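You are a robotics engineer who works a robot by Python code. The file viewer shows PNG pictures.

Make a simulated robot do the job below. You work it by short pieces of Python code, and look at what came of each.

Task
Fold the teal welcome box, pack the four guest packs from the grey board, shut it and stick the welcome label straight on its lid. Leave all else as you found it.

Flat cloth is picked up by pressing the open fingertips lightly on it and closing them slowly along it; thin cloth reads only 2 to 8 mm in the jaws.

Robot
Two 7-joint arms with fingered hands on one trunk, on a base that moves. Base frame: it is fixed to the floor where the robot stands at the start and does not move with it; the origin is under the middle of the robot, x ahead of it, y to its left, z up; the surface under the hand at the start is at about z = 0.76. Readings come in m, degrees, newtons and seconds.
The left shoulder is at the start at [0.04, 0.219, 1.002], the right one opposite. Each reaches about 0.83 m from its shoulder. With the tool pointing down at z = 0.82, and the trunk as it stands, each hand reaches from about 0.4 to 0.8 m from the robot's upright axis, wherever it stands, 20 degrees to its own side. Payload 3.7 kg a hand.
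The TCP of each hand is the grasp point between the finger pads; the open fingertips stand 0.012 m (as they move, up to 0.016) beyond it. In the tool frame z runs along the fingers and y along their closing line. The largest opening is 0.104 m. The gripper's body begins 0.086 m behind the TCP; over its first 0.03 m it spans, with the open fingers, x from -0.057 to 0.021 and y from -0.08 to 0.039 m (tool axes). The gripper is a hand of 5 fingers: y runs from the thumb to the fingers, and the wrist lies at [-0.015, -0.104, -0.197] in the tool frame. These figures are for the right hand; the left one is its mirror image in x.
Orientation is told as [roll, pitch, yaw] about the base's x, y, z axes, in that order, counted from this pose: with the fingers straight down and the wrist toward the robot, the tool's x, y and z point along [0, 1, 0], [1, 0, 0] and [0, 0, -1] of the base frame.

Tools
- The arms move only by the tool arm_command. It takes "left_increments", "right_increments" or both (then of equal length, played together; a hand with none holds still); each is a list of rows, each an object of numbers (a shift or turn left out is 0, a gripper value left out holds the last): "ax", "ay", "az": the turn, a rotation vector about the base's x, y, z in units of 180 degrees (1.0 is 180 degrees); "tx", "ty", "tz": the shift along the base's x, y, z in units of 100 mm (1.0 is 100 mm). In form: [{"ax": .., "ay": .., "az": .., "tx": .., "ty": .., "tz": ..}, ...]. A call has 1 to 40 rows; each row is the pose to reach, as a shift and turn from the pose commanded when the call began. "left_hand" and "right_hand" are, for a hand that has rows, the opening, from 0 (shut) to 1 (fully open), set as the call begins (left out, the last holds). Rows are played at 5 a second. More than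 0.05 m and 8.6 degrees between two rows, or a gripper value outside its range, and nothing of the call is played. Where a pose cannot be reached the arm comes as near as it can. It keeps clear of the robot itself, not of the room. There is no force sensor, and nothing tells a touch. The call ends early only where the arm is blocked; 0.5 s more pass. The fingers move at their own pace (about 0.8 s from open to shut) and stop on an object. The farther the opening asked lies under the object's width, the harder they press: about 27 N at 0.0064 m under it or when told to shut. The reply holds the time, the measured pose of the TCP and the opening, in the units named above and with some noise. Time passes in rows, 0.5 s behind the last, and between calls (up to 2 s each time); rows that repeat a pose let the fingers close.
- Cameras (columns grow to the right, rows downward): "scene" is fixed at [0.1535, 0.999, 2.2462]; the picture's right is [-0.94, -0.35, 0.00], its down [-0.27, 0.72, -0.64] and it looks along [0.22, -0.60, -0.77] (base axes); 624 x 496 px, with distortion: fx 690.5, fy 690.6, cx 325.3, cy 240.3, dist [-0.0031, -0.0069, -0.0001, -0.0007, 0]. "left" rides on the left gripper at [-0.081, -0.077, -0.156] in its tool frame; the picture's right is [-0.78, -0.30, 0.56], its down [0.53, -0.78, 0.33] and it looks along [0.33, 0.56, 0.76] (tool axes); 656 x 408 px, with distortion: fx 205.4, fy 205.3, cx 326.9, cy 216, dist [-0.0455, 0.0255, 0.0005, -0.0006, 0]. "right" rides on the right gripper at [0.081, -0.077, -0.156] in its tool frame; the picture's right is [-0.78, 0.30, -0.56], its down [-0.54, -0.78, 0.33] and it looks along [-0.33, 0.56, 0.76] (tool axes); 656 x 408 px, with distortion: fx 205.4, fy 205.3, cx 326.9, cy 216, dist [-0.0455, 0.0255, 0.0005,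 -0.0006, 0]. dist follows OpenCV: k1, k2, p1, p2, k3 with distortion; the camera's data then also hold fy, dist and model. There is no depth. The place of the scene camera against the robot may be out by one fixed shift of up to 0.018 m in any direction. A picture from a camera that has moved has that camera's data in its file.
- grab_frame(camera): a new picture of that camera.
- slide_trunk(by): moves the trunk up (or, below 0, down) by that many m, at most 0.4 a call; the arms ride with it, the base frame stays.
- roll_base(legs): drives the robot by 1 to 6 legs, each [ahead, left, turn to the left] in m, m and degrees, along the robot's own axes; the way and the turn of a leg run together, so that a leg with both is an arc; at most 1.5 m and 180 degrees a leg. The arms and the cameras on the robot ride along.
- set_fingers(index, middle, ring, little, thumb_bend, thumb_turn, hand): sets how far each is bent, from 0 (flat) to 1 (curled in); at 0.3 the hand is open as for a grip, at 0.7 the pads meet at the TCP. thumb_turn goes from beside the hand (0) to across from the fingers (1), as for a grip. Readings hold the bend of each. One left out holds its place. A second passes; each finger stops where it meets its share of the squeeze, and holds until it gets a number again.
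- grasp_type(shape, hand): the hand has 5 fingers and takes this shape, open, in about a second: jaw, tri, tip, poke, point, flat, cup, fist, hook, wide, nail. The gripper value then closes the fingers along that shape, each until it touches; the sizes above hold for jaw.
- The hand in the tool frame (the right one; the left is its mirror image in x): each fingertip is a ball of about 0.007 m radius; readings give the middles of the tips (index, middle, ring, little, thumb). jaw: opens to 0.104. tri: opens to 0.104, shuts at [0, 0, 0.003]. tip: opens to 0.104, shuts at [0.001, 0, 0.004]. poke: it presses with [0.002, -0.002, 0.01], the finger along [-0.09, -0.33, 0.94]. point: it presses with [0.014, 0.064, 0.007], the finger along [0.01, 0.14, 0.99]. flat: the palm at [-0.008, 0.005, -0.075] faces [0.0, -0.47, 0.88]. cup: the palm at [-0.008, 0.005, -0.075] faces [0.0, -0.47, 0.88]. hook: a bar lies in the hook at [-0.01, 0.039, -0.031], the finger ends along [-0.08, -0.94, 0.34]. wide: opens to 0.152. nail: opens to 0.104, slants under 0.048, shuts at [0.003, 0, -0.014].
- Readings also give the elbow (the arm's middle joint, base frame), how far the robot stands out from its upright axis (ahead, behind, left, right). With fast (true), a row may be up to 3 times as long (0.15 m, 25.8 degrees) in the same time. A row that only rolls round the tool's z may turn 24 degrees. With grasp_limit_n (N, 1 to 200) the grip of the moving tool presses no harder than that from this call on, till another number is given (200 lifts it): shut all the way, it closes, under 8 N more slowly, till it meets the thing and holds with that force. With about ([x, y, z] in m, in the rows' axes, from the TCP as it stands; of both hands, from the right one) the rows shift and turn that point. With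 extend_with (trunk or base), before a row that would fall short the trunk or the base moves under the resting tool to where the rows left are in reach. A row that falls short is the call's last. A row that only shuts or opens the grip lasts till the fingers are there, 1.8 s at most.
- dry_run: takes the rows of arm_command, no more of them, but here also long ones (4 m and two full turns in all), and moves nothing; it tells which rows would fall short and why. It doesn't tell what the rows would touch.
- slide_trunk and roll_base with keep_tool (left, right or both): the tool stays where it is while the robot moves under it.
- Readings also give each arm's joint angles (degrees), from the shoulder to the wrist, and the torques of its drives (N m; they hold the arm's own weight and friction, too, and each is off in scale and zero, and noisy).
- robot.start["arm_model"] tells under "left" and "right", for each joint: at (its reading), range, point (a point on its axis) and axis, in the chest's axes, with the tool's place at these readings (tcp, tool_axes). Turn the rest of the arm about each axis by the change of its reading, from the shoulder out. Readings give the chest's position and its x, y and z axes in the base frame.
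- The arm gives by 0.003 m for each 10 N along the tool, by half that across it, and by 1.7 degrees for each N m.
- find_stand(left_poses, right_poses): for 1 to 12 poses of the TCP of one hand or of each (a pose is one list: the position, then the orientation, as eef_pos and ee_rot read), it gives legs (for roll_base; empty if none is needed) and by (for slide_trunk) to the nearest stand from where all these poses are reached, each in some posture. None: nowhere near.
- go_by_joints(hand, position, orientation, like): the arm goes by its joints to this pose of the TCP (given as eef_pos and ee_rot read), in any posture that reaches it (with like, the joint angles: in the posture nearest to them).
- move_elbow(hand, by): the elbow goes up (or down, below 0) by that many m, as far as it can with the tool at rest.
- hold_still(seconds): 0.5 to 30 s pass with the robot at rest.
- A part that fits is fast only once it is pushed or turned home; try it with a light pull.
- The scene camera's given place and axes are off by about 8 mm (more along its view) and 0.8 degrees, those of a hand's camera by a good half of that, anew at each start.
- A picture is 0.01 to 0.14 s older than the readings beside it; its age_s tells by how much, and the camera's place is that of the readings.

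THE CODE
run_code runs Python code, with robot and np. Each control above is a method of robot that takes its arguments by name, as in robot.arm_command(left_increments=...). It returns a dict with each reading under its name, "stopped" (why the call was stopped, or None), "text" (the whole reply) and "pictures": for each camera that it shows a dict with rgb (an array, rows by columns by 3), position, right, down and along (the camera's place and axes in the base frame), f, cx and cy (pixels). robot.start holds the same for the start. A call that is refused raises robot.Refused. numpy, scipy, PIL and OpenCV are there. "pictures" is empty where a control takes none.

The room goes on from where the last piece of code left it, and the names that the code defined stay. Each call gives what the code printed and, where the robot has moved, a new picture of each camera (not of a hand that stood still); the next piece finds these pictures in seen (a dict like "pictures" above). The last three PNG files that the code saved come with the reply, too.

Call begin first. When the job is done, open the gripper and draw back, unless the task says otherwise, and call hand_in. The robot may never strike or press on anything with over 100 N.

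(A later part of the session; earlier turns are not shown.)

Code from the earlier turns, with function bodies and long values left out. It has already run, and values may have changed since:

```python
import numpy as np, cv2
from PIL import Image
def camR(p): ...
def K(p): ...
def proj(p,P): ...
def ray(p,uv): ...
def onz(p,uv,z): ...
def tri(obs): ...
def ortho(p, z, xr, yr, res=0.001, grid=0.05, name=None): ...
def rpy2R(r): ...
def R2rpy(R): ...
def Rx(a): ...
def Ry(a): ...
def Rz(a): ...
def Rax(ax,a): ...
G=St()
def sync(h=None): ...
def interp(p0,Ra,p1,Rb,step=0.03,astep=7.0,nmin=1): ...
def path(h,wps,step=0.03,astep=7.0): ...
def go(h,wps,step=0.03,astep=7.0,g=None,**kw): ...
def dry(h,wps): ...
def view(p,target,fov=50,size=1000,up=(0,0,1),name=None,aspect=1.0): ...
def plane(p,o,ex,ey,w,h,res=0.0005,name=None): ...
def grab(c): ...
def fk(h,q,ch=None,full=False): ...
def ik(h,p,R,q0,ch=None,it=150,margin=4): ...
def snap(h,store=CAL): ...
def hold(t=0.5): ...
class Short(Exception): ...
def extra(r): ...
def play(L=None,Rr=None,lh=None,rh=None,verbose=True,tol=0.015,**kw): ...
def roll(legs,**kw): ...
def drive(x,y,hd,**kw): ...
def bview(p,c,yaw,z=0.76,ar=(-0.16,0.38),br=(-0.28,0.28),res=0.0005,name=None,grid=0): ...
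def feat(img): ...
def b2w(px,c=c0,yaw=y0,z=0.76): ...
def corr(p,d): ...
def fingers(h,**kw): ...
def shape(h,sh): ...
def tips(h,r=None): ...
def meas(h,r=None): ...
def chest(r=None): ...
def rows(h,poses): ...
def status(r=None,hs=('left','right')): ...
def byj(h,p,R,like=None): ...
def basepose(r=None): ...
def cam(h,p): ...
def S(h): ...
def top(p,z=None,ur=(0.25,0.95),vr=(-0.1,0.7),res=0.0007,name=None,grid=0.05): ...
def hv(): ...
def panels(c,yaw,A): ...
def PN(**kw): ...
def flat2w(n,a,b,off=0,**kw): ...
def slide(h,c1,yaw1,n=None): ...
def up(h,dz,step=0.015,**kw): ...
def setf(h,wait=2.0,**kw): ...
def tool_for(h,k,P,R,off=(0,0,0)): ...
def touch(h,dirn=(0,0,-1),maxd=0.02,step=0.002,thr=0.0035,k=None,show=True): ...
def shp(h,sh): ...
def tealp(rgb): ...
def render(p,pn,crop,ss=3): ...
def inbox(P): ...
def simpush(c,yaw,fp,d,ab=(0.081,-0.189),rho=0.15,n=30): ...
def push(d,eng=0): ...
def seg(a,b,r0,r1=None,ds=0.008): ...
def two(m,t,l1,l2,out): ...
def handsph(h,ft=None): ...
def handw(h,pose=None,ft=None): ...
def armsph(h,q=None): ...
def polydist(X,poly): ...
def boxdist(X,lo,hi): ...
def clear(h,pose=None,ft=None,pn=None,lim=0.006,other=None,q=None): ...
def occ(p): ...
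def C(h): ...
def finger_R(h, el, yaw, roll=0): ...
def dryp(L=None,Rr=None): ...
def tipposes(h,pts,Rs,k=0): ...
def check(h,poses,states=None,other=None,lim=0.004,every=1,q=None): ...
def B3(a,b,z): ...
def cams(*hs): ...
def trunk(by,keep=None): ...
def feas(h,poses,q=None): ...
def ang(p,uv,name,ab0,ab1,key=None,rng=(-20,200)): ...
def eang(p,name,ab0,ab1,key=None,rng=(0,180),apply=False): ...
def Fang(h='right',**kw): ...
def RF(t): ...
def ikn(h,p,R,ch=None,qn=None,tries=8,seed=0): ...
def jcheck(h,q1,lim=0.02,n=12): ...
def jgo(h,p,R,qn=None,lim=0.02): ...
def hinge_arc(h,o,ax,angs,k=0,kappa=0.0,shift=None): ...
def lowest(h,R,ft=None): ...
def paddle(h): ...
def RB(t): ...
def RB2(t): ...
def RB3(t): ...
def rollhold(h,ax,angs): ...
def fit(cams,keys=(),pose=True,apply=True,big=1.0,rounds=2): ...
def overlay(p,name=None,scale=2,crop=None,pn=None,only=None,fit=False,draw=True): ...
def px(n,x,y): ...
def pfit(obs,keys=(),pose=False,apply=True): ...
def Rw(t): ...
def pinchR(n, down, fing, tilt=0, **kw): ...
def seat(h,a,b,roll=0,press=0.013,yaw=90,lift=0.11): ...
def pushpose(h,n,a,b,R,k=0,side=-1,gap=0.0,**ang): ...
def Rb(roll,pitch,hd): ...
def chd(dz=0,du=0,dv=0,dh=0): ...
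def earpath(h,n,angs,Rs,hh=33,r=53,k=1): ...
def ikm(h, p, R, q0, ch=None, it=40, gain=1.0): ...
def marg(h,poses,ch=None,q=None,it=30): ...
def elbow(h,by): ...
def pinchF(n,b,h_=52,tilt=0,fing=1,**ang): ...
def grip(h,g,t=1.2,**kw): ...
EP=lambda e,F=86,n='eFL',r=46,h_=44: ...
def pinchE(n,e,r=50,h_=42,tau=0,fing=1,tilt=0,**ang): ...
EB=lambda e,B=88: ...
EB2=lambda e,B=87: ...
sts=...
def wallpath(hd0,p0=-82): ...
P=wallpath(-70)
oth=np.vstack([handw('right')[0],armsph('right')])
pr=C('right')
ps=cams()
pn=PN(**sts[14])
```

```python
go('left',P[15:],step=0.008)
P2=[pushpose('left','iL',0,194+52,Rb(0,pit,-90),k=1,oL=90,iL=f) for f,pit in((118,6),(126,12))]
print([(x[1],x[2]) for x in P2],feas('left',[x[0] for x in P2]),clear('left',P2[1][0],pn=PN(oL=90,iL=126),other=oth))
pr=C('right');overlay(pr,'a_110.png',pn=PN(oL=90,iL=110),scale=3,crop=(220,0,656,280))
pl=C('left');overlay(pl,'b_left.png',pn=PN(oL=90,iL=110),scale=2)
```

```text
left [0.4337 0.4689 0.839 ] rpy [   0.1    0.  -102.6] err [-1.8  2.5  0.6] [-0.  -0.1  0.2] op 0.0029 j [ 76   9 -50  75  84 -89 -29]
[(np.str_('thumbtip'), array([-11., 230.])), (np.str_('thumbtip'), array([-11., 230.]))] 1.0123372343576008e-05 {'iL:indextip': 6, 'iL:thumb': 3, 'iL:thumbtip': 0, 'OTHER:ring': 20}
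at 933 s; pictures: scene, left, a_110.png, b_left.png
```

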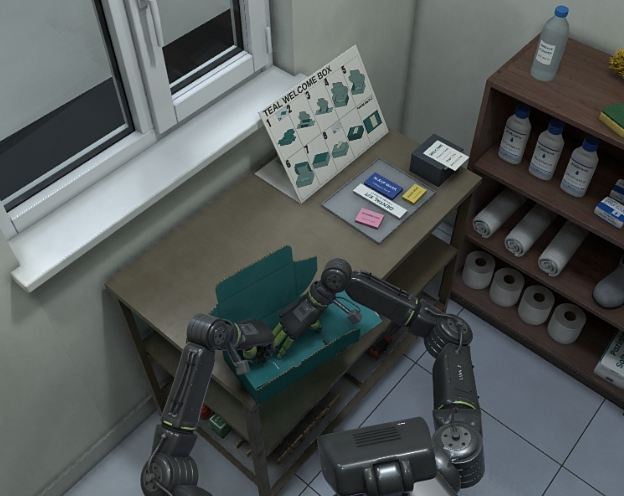

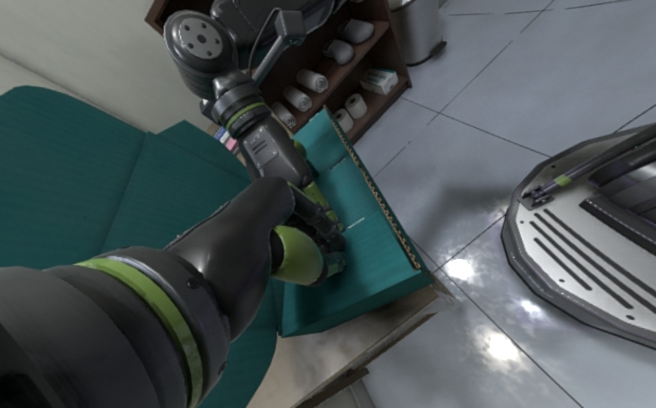

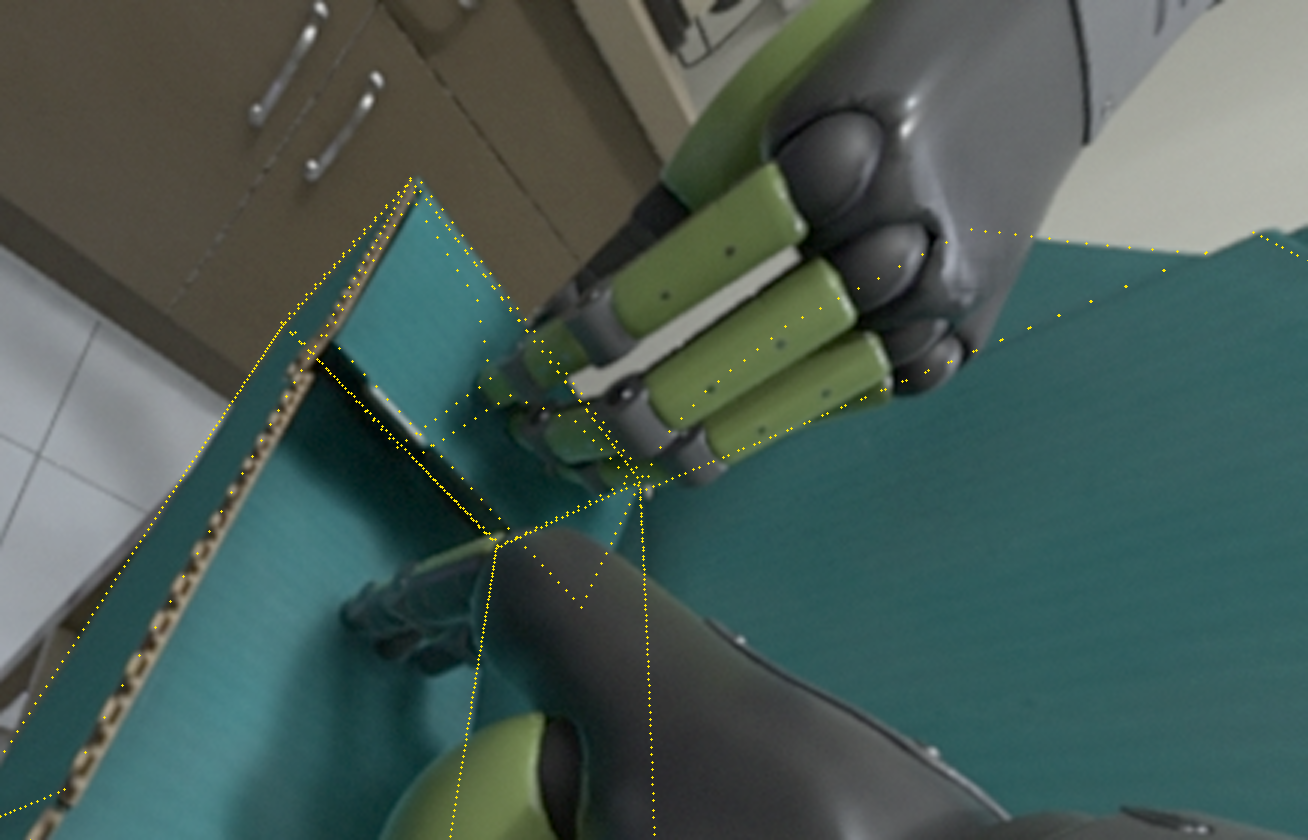

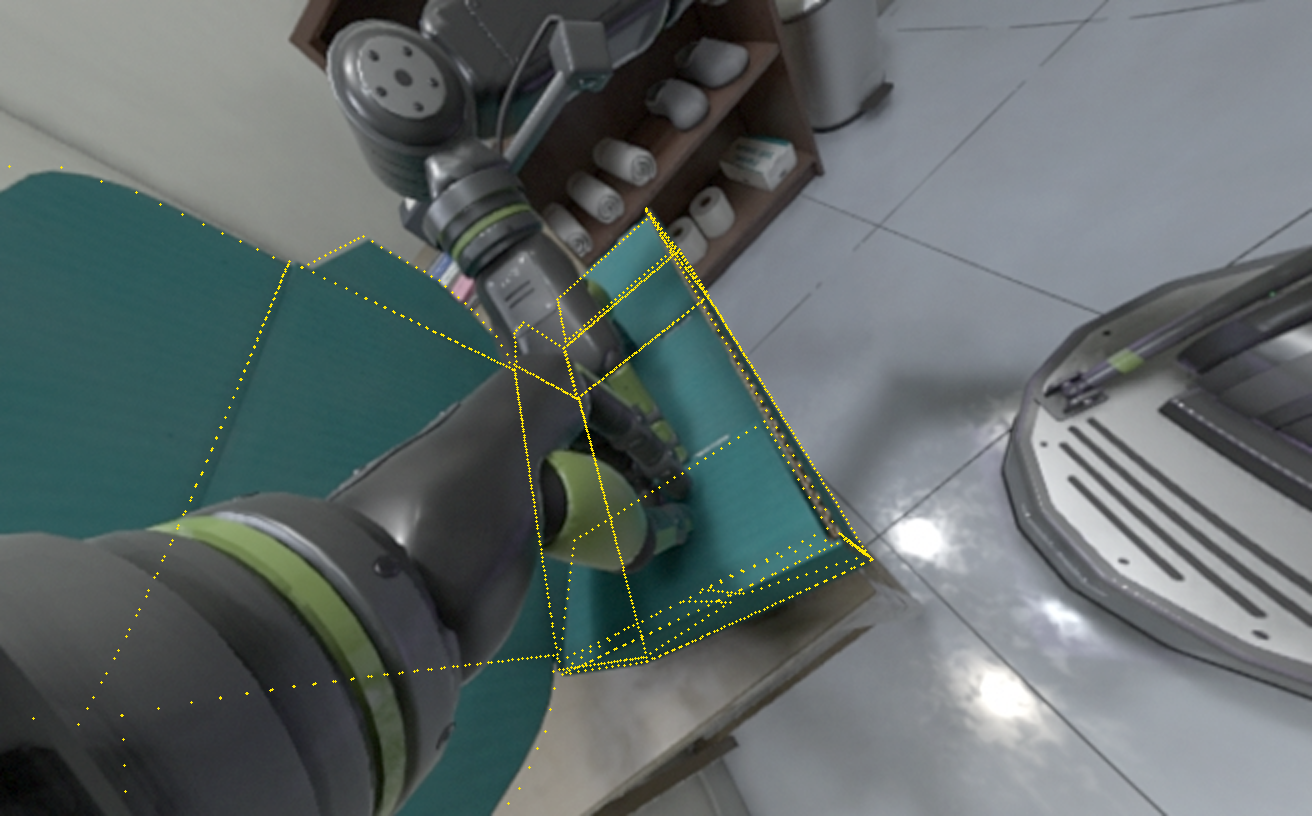

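```python
go('left',[x[0] for x in P2],step=0.006);hold(4)
pr=C('right');overlay(pr,'a_126.png',pn=PN(oL=90,iL=126),scale=3,crop=(220,0,656,280))
go('left',[P2[0][0],P[17],(P[16][0]+Rz(G.yaw)@[0,0.006,0.002],P[17][1]),(B3(-11,90,112),P[17][1]),(B3(-11,110,150),P[16][1])],step=0.006)
go('left',[(B3(-11,190,190),Rb(0,-20,-90))])
ps=cams();pn=PN(oL=65,iL=95)
overlay(ps[1],'b_left.png',pn=pn,scale=3,crop=(200,60,560,400));overlay(ps[2],'c_right.png',pn=pn,scale=3,crop=(220,0,656,280))
```

```text
left [0.4332 0.4672 0.828 ] rpy [  -0.1   11.9 -102.5] err [-2.1 -0.6  3.5] [-0.1  0.1  0.3] op 0.0019 j [ 82   4 -57  69  82 -94 -28]
left [0.4441 0.5143 0.9142] rpy [   0.    -7.1 -102.5] err [-2.   2.3  1.2] [-0.1  0.   0.3] op 0.0027 j [ 80  15 -43  77  92 -93 -30]
left [0.4623 0.5925 0.9526] rpy [   0.   -19.8 -102.9] err [-1.5  2.5 -0.4] [ 0.2 -0.  -0.1] op 0.0027 j [ 76  26 -32  79 103 -93 -35]
at 944 s; pictures: scene, left, a_126.png, b_left.png, c_right.png
```

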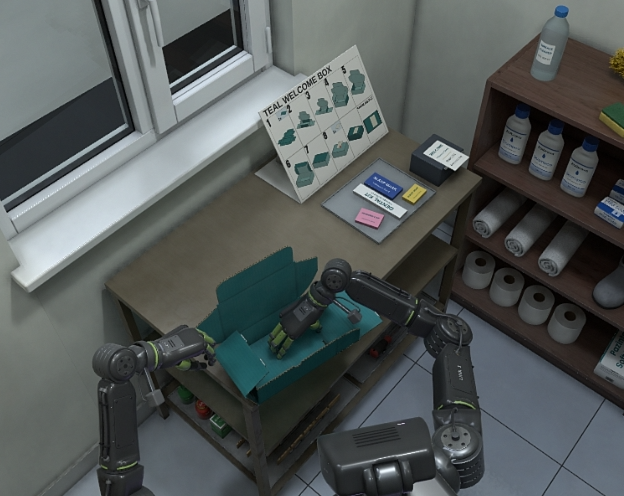

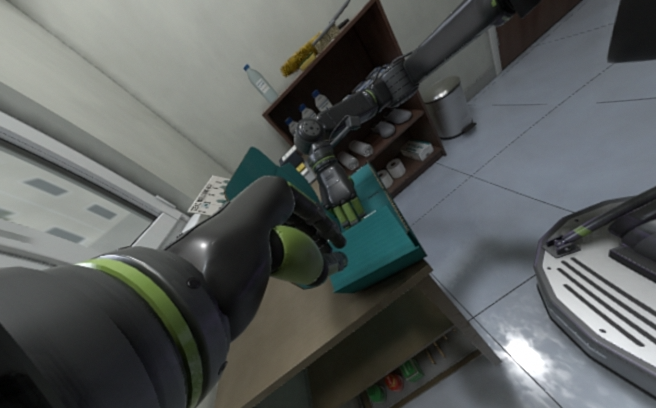

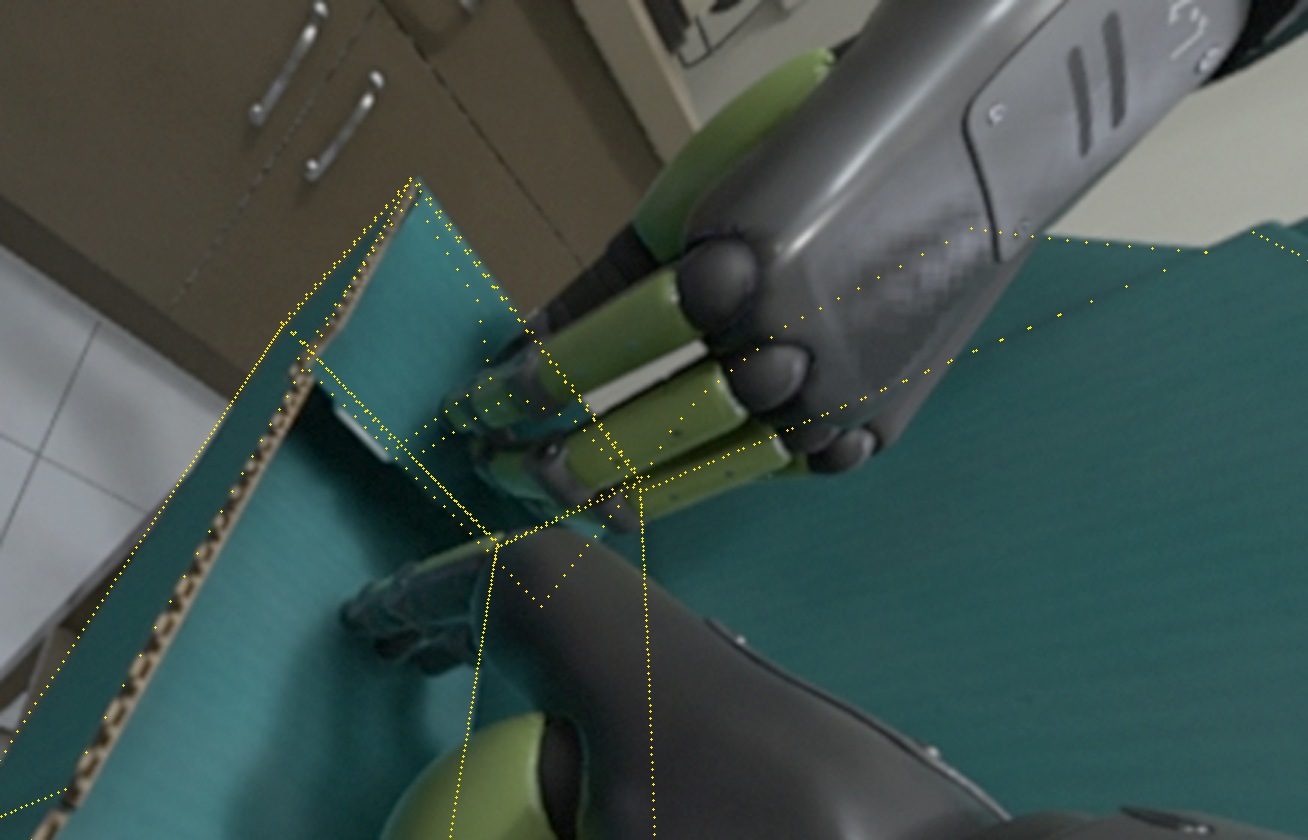

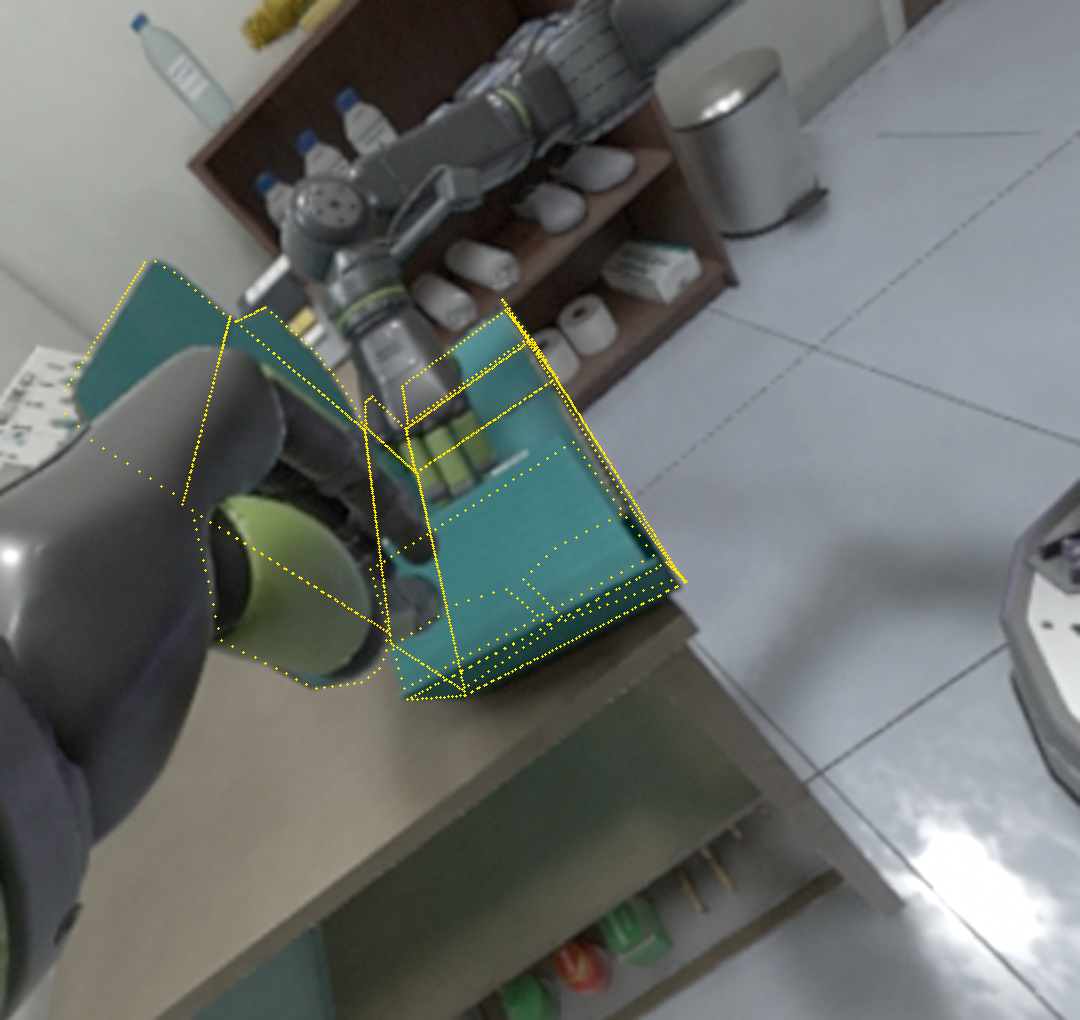

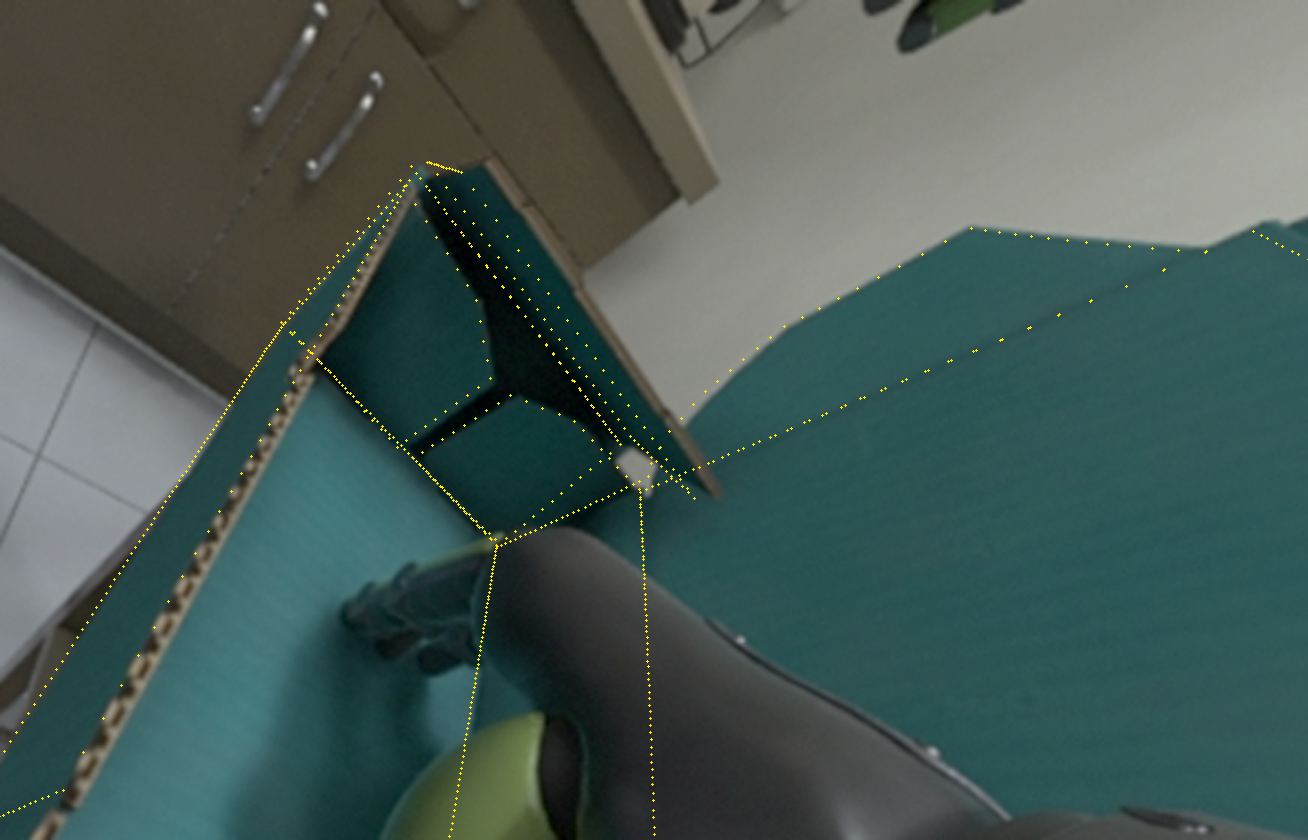

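```python
G.A['oL']=66;G.A['iL']=86
def jawft(h,g):
    f=np.array([[0.006,0.007,0.004],[-0.011,0.007,0.004],[-0.027,0.008,0],[-0.042,0.01,-0.012],[0,-0.008,0.003]]);o=np.array([[0.006,0.059,0.003],[-0.011,0.059,0.004],[-0.028,0.06,0],[-0.043,0.057,-0.019],[0,-0.06,0.002]])
    t=f+(o-f)*g
    if h=='left':t[:,0]*=-1
    return t
def rollpose(h,m,o,f,a0=-11,st=30,sf=46,pmin=-55,pmax=5):
    sb=1 if m=='L' else -1;ang={'o'+m:o,'i'+m:f}
    Pf=flat2w('i'+m,a0,sb*(194+sf),-8.75,**ang);Pt=flat2w('o'+m,a0,sb*(114.5+st),-8.75,**ang)
    d=Pf-Pt;D=np.linalg.norm(d);pit=np.clip(-np.degrees(np.arcsin(d[2]/D)),pmin,pmax);g=float(np.clip((D-0.015)/0.104,0,1))
    R=Rb(0,pit,-sb*90);t=jawft(h,g)[0]*[0,1,1]
    return (Pf-R@t,R),g,pit
rs=[(66,86),(74,87),(82,88),(90,92),(90,104),(90,116),(90,128),(90,140),(90,151),(90,162),(90,171),(90,180)]
RP=[rollpose('left','L',*s) for s in rs]
w,m,Q=marg('left',[r[0] for r in RP],it=8);print(w,m)
for s,r,q in zip(rs,RP,Q):
    print(s,round(r[1],2),round(r[2]),inbox(r[0][0]),clear('left',r[0],ft=jawft('left',r[1]),pn=PN(oL=s[0],iL=s[1]),other=oth,q=q,lim=0.004))
go('left',[(B3(-11,215,150),RP[0][0][1])],g=0.8);hold(2);print(np.array(G.last['left_fingertips']),jawft('left',0.8))
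```

```text
0.0 39
(66, 86) 0.66 -55 [[-11.  132.   69.3]] {'iL:middletip': -1, 'iL:indextip': 0, 'iL:ringtip': 3}
(74, 87) 0.66 -55 [[-11.  117.3  66.5]] {'iL:middletip': 0, 'iL:indextip': 0, 'iL:ringtip': 3}
(82, 88) 0.65 -53 [[-11.  104.6  62.8]] {'oL:thumbtip': 0, 'iL:middletip': 0, 'iL:indextip': 0, 'iL:ringtip': 3}
(90, 92) 0.63 -42 [[-11.   95.3  59.1]] {'oL:thumbtip': 0, 'iL:middletip': 0, 'iL:indextip': 0, 'iL:ringtip': 3}
(90, 104) 0.58 -36 [[-11.   94.6  54.2]] {'oL:thumbtip': 0, 'iL:middletip': 0, 'iL:indextip': 0, 'iL:ringtip': 3}
(90, 116) 0.51 -30 [[-11.   94.8  49.3]] {'oL:thumbtip': 0, 'iL:middletip': 0, 'iL:indextip': 0, 'iL:ringtip': 3}
(90, 128) 0.45 -23 [[-11.   96.1  44.7]] {'oL:thumbtip': 0, 'iL:middletip': 0, 'iL:indextip': 0, 'iL:ringtip': 3}
(90, 140) 0.37 -17 [[-11.   98.3  40.4]] {'oL:thumbtip': 0, 'iL:middletip': 0, 'iL:indextip': 0, 'iL:ringtip': 2}
(90, 151) 0.3 -11 [[-11.  101.   37.1]] {'oL:thumb': 4, 'oL:thumbtip': 0, 'iL:middletip': 0, 'iL:indextip': 0, 'iL:ringtip': 2}
(90, 162) 0.22 -5 [[-11.  104.2  34.3]] {'oL:thumb': 3, 'oL:thumbtip': 0, 'iL:middletip': 0, 'iL:indextip': 0, 'iL:ringtip': 2}
(90, 171) 0.15 1 [[-11.  107.1  32.6]] {'eFL:middletip': 4, 'eFL:indextip': 4, 'oL:thumb': 3, 'oL:thumbtip': 0, 'iL:middletip': 0, 'iL:indextip': 0, 'iL:ringtip': 2}
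(90, 180) 0.09 5 [[-11.  110.5  30.9]] {'eFL:middletip': -2, 'eFL:middle': 2, 'eFL:indextip': -3, 'eFL:index': 2, 'eBL:littletip': 3, 'eBL:middletip': -1, 'eBL:middle': 3, 'eBL:ringtip': -1, 'oL:thumb': 2, 'oL:thumbtip': 0, 'iL:middletip': 0, 'iL:indextip': 0, 'iL:ringtip': 1}
left [0.4693 0.618  0.9117] rpy [  -0.3  -55.1 -102.7] err [-0.1  3.5 -1.3] [-0.1  0.2 -0.1] op 0.0822 j [ 48  26 -12  83 119 -80 -53]
[[-0.0061  0.0483  0.0041]
 [ 0.011   0.0496  0.0038]
 [ 0.028   0.0497 -0.0002]
 [ 0.0421  0.0473 -0.0135]
 [-0.0005 -0.0503  0.0033]] [[-0.006   0.0486  0.0032]
 [ 0.011   0.0486  0.004 ]
 [ 0.0278  0.0496  0.    ]
 [ 0.0428  0.0476 -0.0176]
 [-0.     -0.0496  0.0022]]
at 949 s; pictures: scene, left
```

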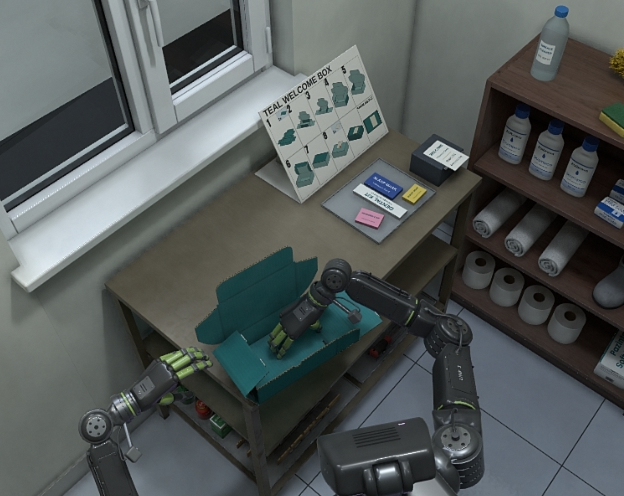

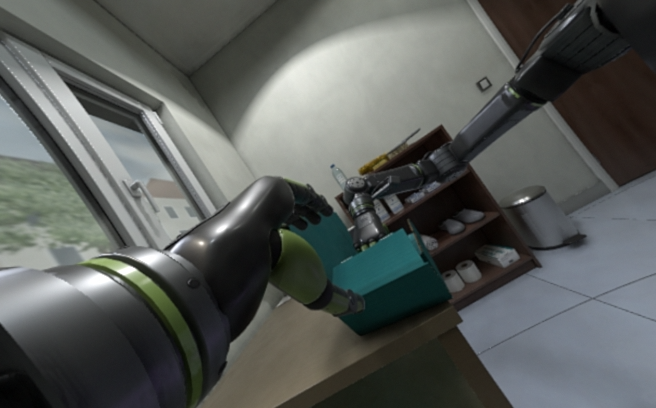

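```python
def rollsteps(h,RP):
    for (ps_,g,pit) in RP:
        go(h,[ps_],step=0.008,astep=4,verbose=False)
        if abs(g-G.gl[h])>0.03: go(h,[(None,None)],g=g,verbose=False);G.gl[h]=g
        status(hs=[h])
G.gl={'left':0.66,'right':1.0}
grip('left',0.66)
p_,R_=RP[0][0];A_=path('left',[(p_-R_[:,2]*0.05+[0,0,0.008],R_),(p_-R_[:,2]*0.005,R_,0.012)])
for i,x in enumerate(A_):
    c=clear('left',x,lim=0.003)
    if c:print(i,c)
play(L=A_)
rollsteps('left',RP[:4])
pr=C('right');overlay(pr,'a_92.png',pn=PN(oL=90,iL=92),scale=3,crop=(220,0,656,280))
rollsteps('left',RP[4:9])
ps=cams();pn=PN(oL=90,iL=151)
overlay(ps[1],'b_left.png',pn=pn,scale=3,crop=(200,60,560,400));overlay(ps[2],'c_right.png',pn=pn,scale=3,crop=(220,0,656,280))
```

```text
left [0.4514 0.5374 0.8355] rpy [  -0.2  -55.1 -102.8] err [-0.5 -0.1  0.4] [-0.1  0.1 -0.1] op 0.0695 j [ 41  18 -17  83 112 -74 -61]
left [0.4504 0.5347 0.8326] rpy [  -0.2  -55.1 -102.8] err [-0.6  1.2  0.3] [-0.1  0.1 -0.1] op 0.0695 j [ 41  17 -18  83 111 -73 -61]
left [0.448  0.5196 0.8307] rpy [  -0.2  -55.1 -102.8] err [0.2 0.5 1.2] [-0.1  0.1 -0.1] op 0.0696 j [ 42  16 -20  83 111 -71 -62]
left [0.4455 0.5076 0.8254] rpy [   0.   -52.9 -102.9] err [ 0.6  0.8 -0.4] [-0.3  0.1 -0.1] op 0.0699 j [ 42  16 -22  83 109 -70 -60]
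left [0.4427 0.4983 0.8231] rpy [  -0.3  -42.7 -102.5] err [-0.1  0.6  1. ] [-0.2  0.3  0.1] op 0.0694 j [ 48  17 -27  85 102 -71 -52]
left [0.4425 0.4992 0.8167] rpy [  -0.4  -36.4 -102.4] err [-0.1  2.2 -0.5] [-0.1  0.4  0.2] op 0.0557 j [ 51  18 -30  85  98 -72 -48]
left [0.4424 0.4985 0.812 ] rpy [  -0.2  -30.  -102.5] err [-0.4  1.2 -0.3] [-0.1  0.2  0.2] op 0.054 j [ 54  18 -34  85  95 -74 -45]
left [0.4409 0.5001 0.8071] rpy [  -0.3  -23.5 -102.6] err [-2.1  1.6 -0.6] [0.  0.3 0.1] op 0.045 j [ 57  18 -37  85  92 -77 -41]
left [0.4441 0.5024 0.8035] rpy [  -0.1  -17.  -102.6] err [0.6 1.8 0.1] [-0.   0.1  0.2] op 0.0401 j [ 61  18 -40  84  89 -80 -39]
left [0.4439 0.5067 0.7999] rpy [  -0.2  -10.9 -102.6] err [-0.2  3.5 -0.2] [0.  0.2 0.2] op 0.0316 j [ 64  17 -43  83  86 -83 -36]
at 968 s; pictures: scene, left, a_92.png, b_left.png, c_right.png
```

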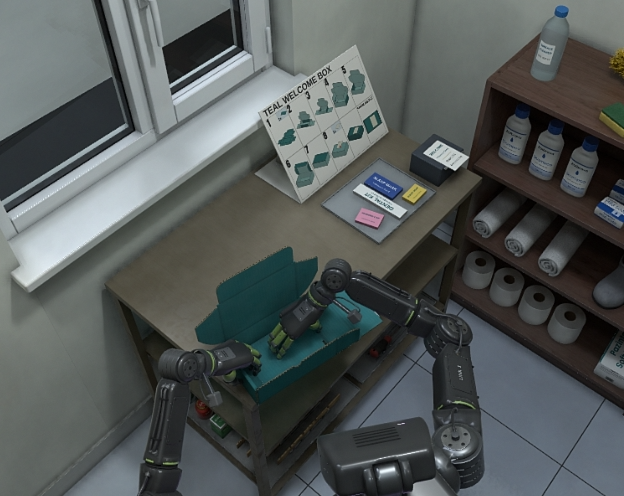

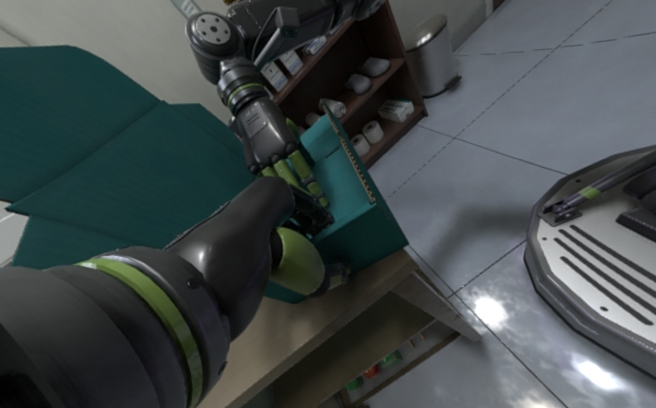

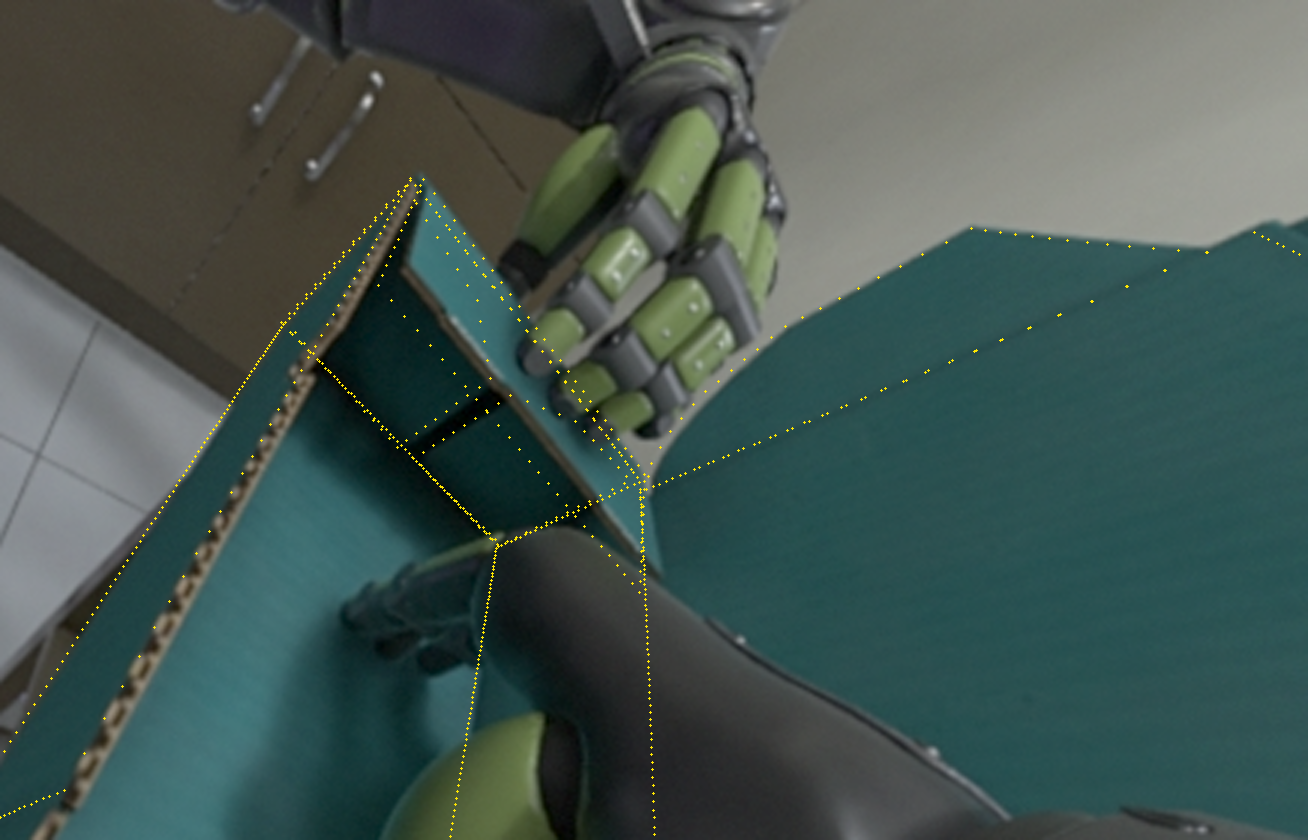

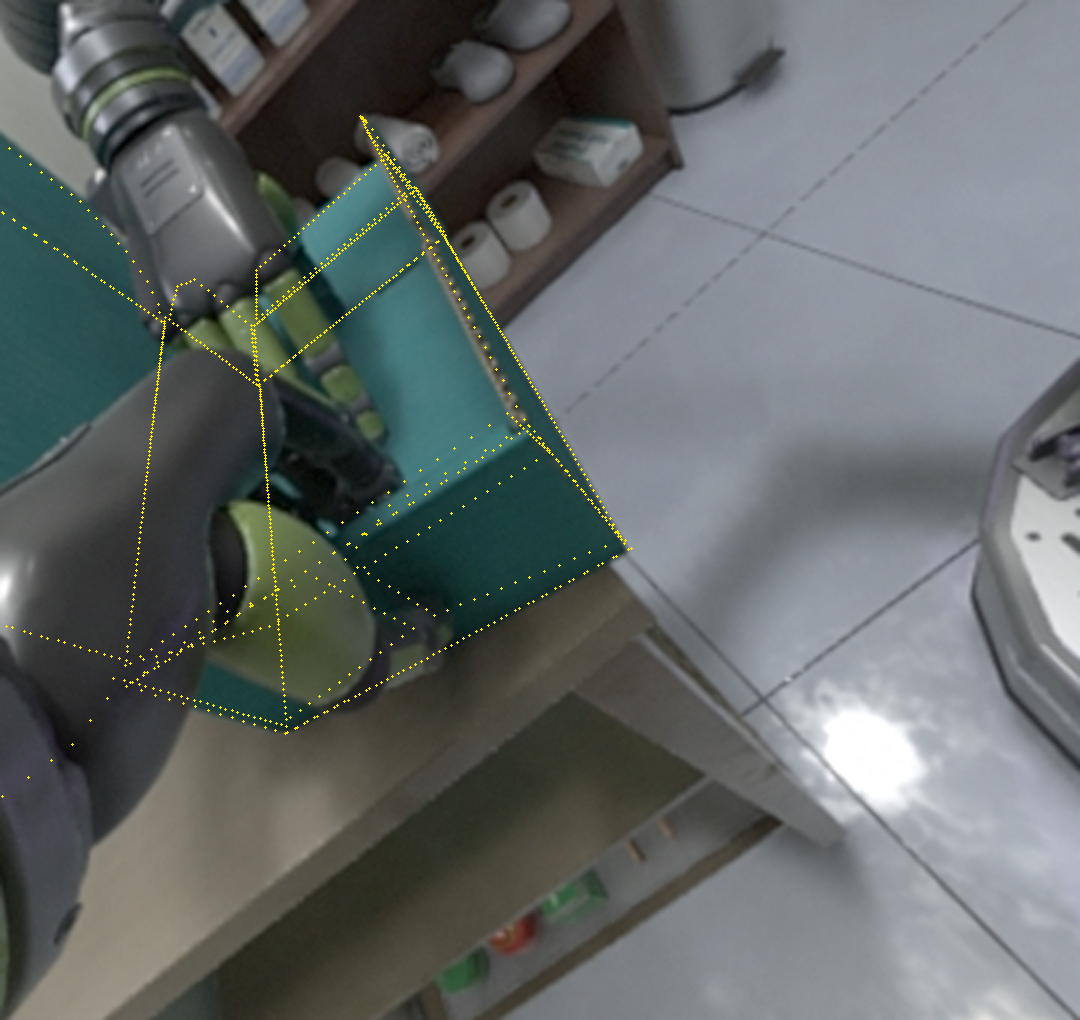

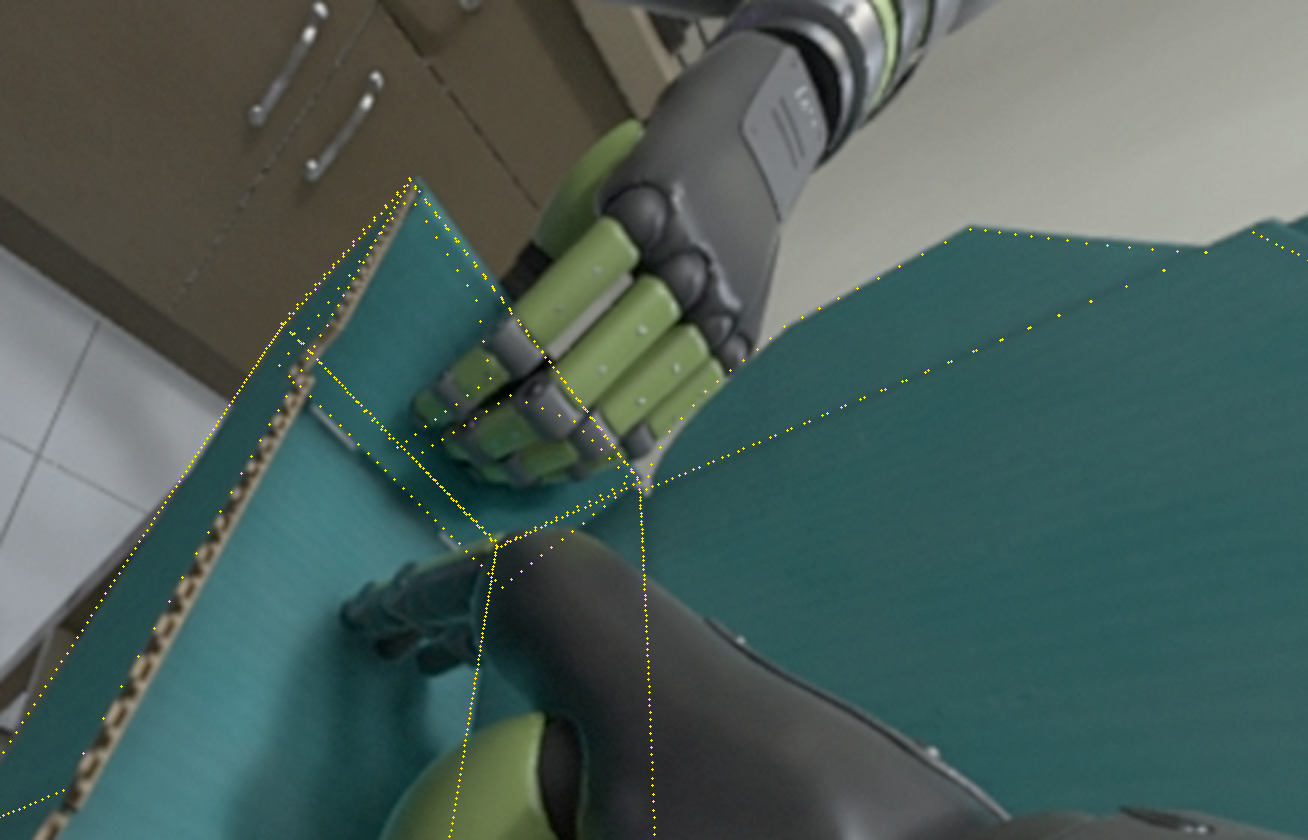

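```python
RP2=[rollpose('left','L',90,f,pmax=0) for f in(162,171,180)]
ims=[]
for r in RP2:
    rollsteps('left',[r]);hold(0.5);print(G.last['left_opening'],inbox(tips('left'))[[0,1,2,4]]);ims.append(C('right'))
print(grip('left',0.0),inbox(tips('left'))[[0,1,2,4]]);ims.append(C('right'))
Image.fromarray(np.vstack([np.hstack([overlay(p,draw=False,scale=4,crop=(300,50,460,210)) for p in ims[i:i+2]]) for i in(0,2)])).save('a_seq.png')
pl=C('left');overlay(pl,'b_left.png',pn=PN(oL=90,iL=180),scale=3,crop=(200,60,560,400))
```

```text
left [0.4435 0.5103 0.796 ] rpy [  -0.1   -4.3 -102.6] err [-1.4  3.9 -1.3] [0.2 0.1 0.2] op 0.0245 j [ 67  16 -46  82  84 -87 -34]
0.0238 [[-19.   88.3  31.7]
 [ -2.2  86.8  30.6]
 [ 14.5  88.3  34.9]
 [-12.8 122.1  31. ]]
left [0.4432 0.5104 0.7968] rpy [   0.    -0.3 -102.8] err [-2.3  1.   1.5] [-0.3  0.1  0. ] op 0.0193 j [ 69  15 -48  81  83 -89 -33]
0.0201 [[-19.6  88.3  30. ]
 [ -2.1  88.9  29.7]
 [ 14.1  88.6  33.7]
 [-13.7 121.5  31.6]]
left [0.4438 0.511  0.7963] rpy [   0.2   -0.5 -103. ] err [-2.5 -1.9  3.4] [-0.5 -0.1 -0.2] op 0.0195 j [ 69  15 -48  81  83 -89 -33]
0.0195 [[-18.   90.   29.6]
 [ -1.7  89.2  30.7]
 [ 14.3  90.1  34.1]
 [-13.1 120.8  31.4]]
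0.0189 [[-17.9  89.8  30.1]
 [ -2.2  90.2  30.4]
 [ 13.3  90.8  32.8]
 [-13.5 120.8  31.1]]
at 976 s; pictures: scene, left, a_seq.png, b_left.png
```

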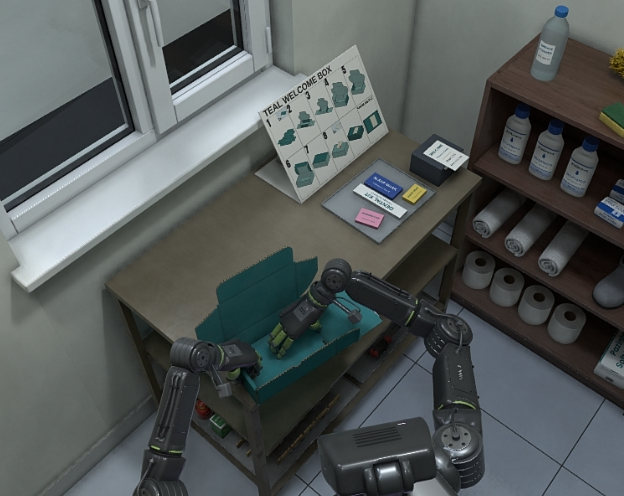

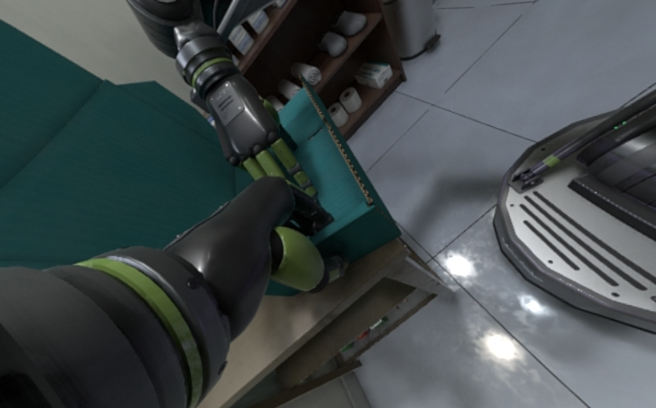

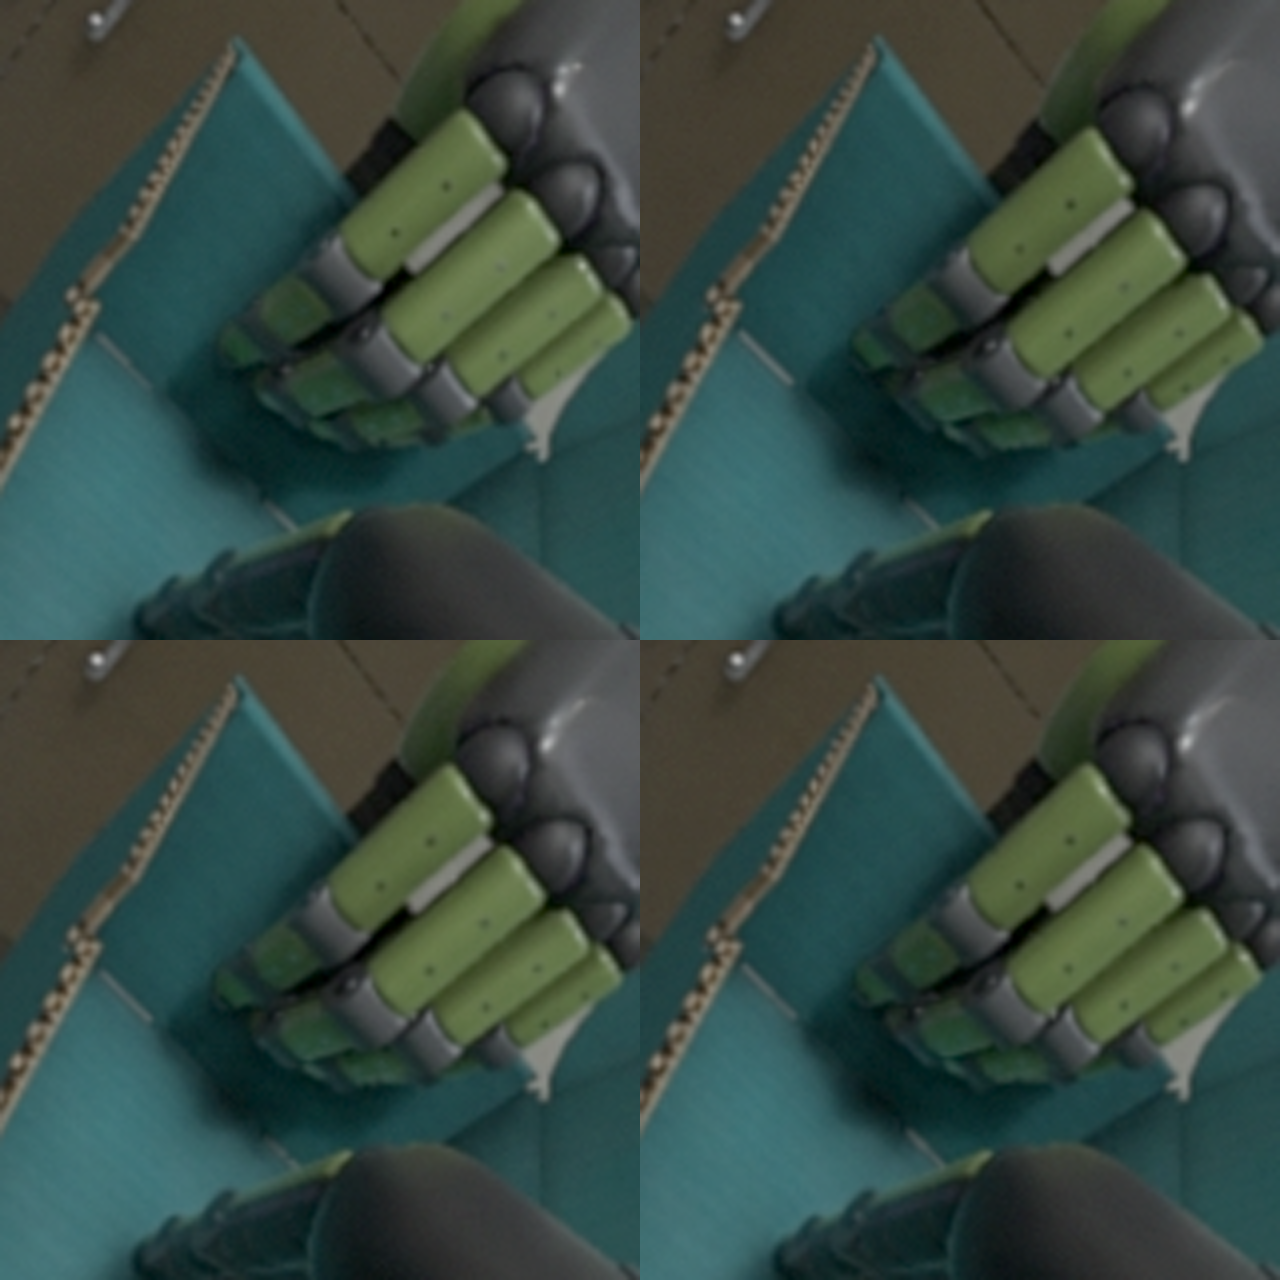

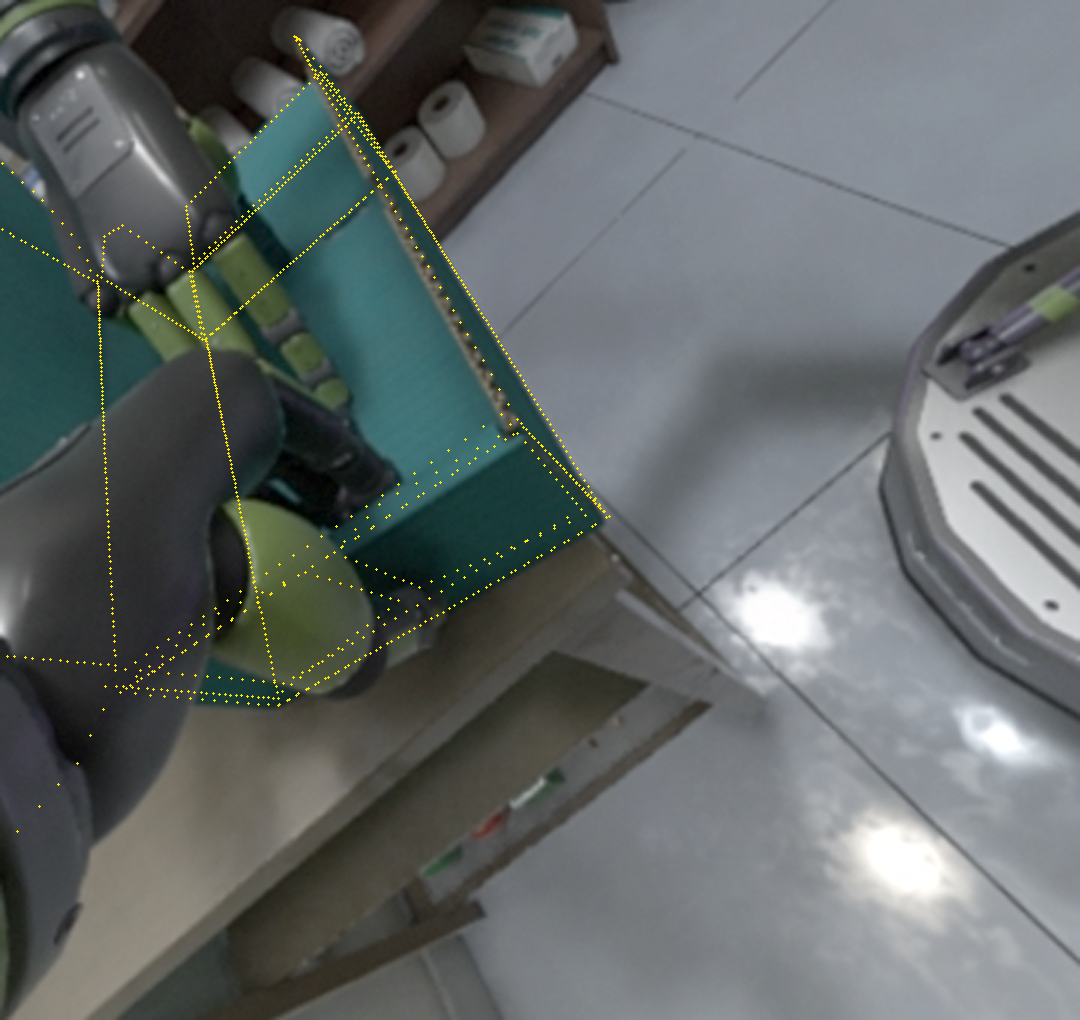

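```python
def multi(h,n=4):
    p=C(h);acc=p['rgb'].astype(np.float32)
    for i in range(n-1): acc+=grab(h)['rgb']
    p=dict(p);p['rgb']=np.clip(acc/n,0,255).astype(np.uint8);return p
def zoom(p,crop,name,scale=8,gam=0.6,pn=None,only=None):
    q=dict(p);x0,y0,x1,y1=crop;im=p['rgb'].astype(np.float32);mx=np.percentile(im[y0:y1,x0:x1],99);q['rgb']=(255*np.clip(im/mx,0,1)**(gam/0.7)).astype(np.uint8)
    return overlay(q,name,scale=scale,crop=crop,pn=pn,draw=pn is not None,only=only)
pl=multi('left');pr=multi('right')
zoom(pl,(300,160,420,270),'a_l.png',scale=9);zoom(pr,(310,50,450,195),'b_r.png',scale=8);zoom(pr,(310,50,450,195),'c_r.png',scale=8,pn=PN(oL=90,iL=168),only=('base','oL','sL','iL','F'))
```

```text
at 976 s; pictures: a_l.png, b_r.png, c_r.png
```

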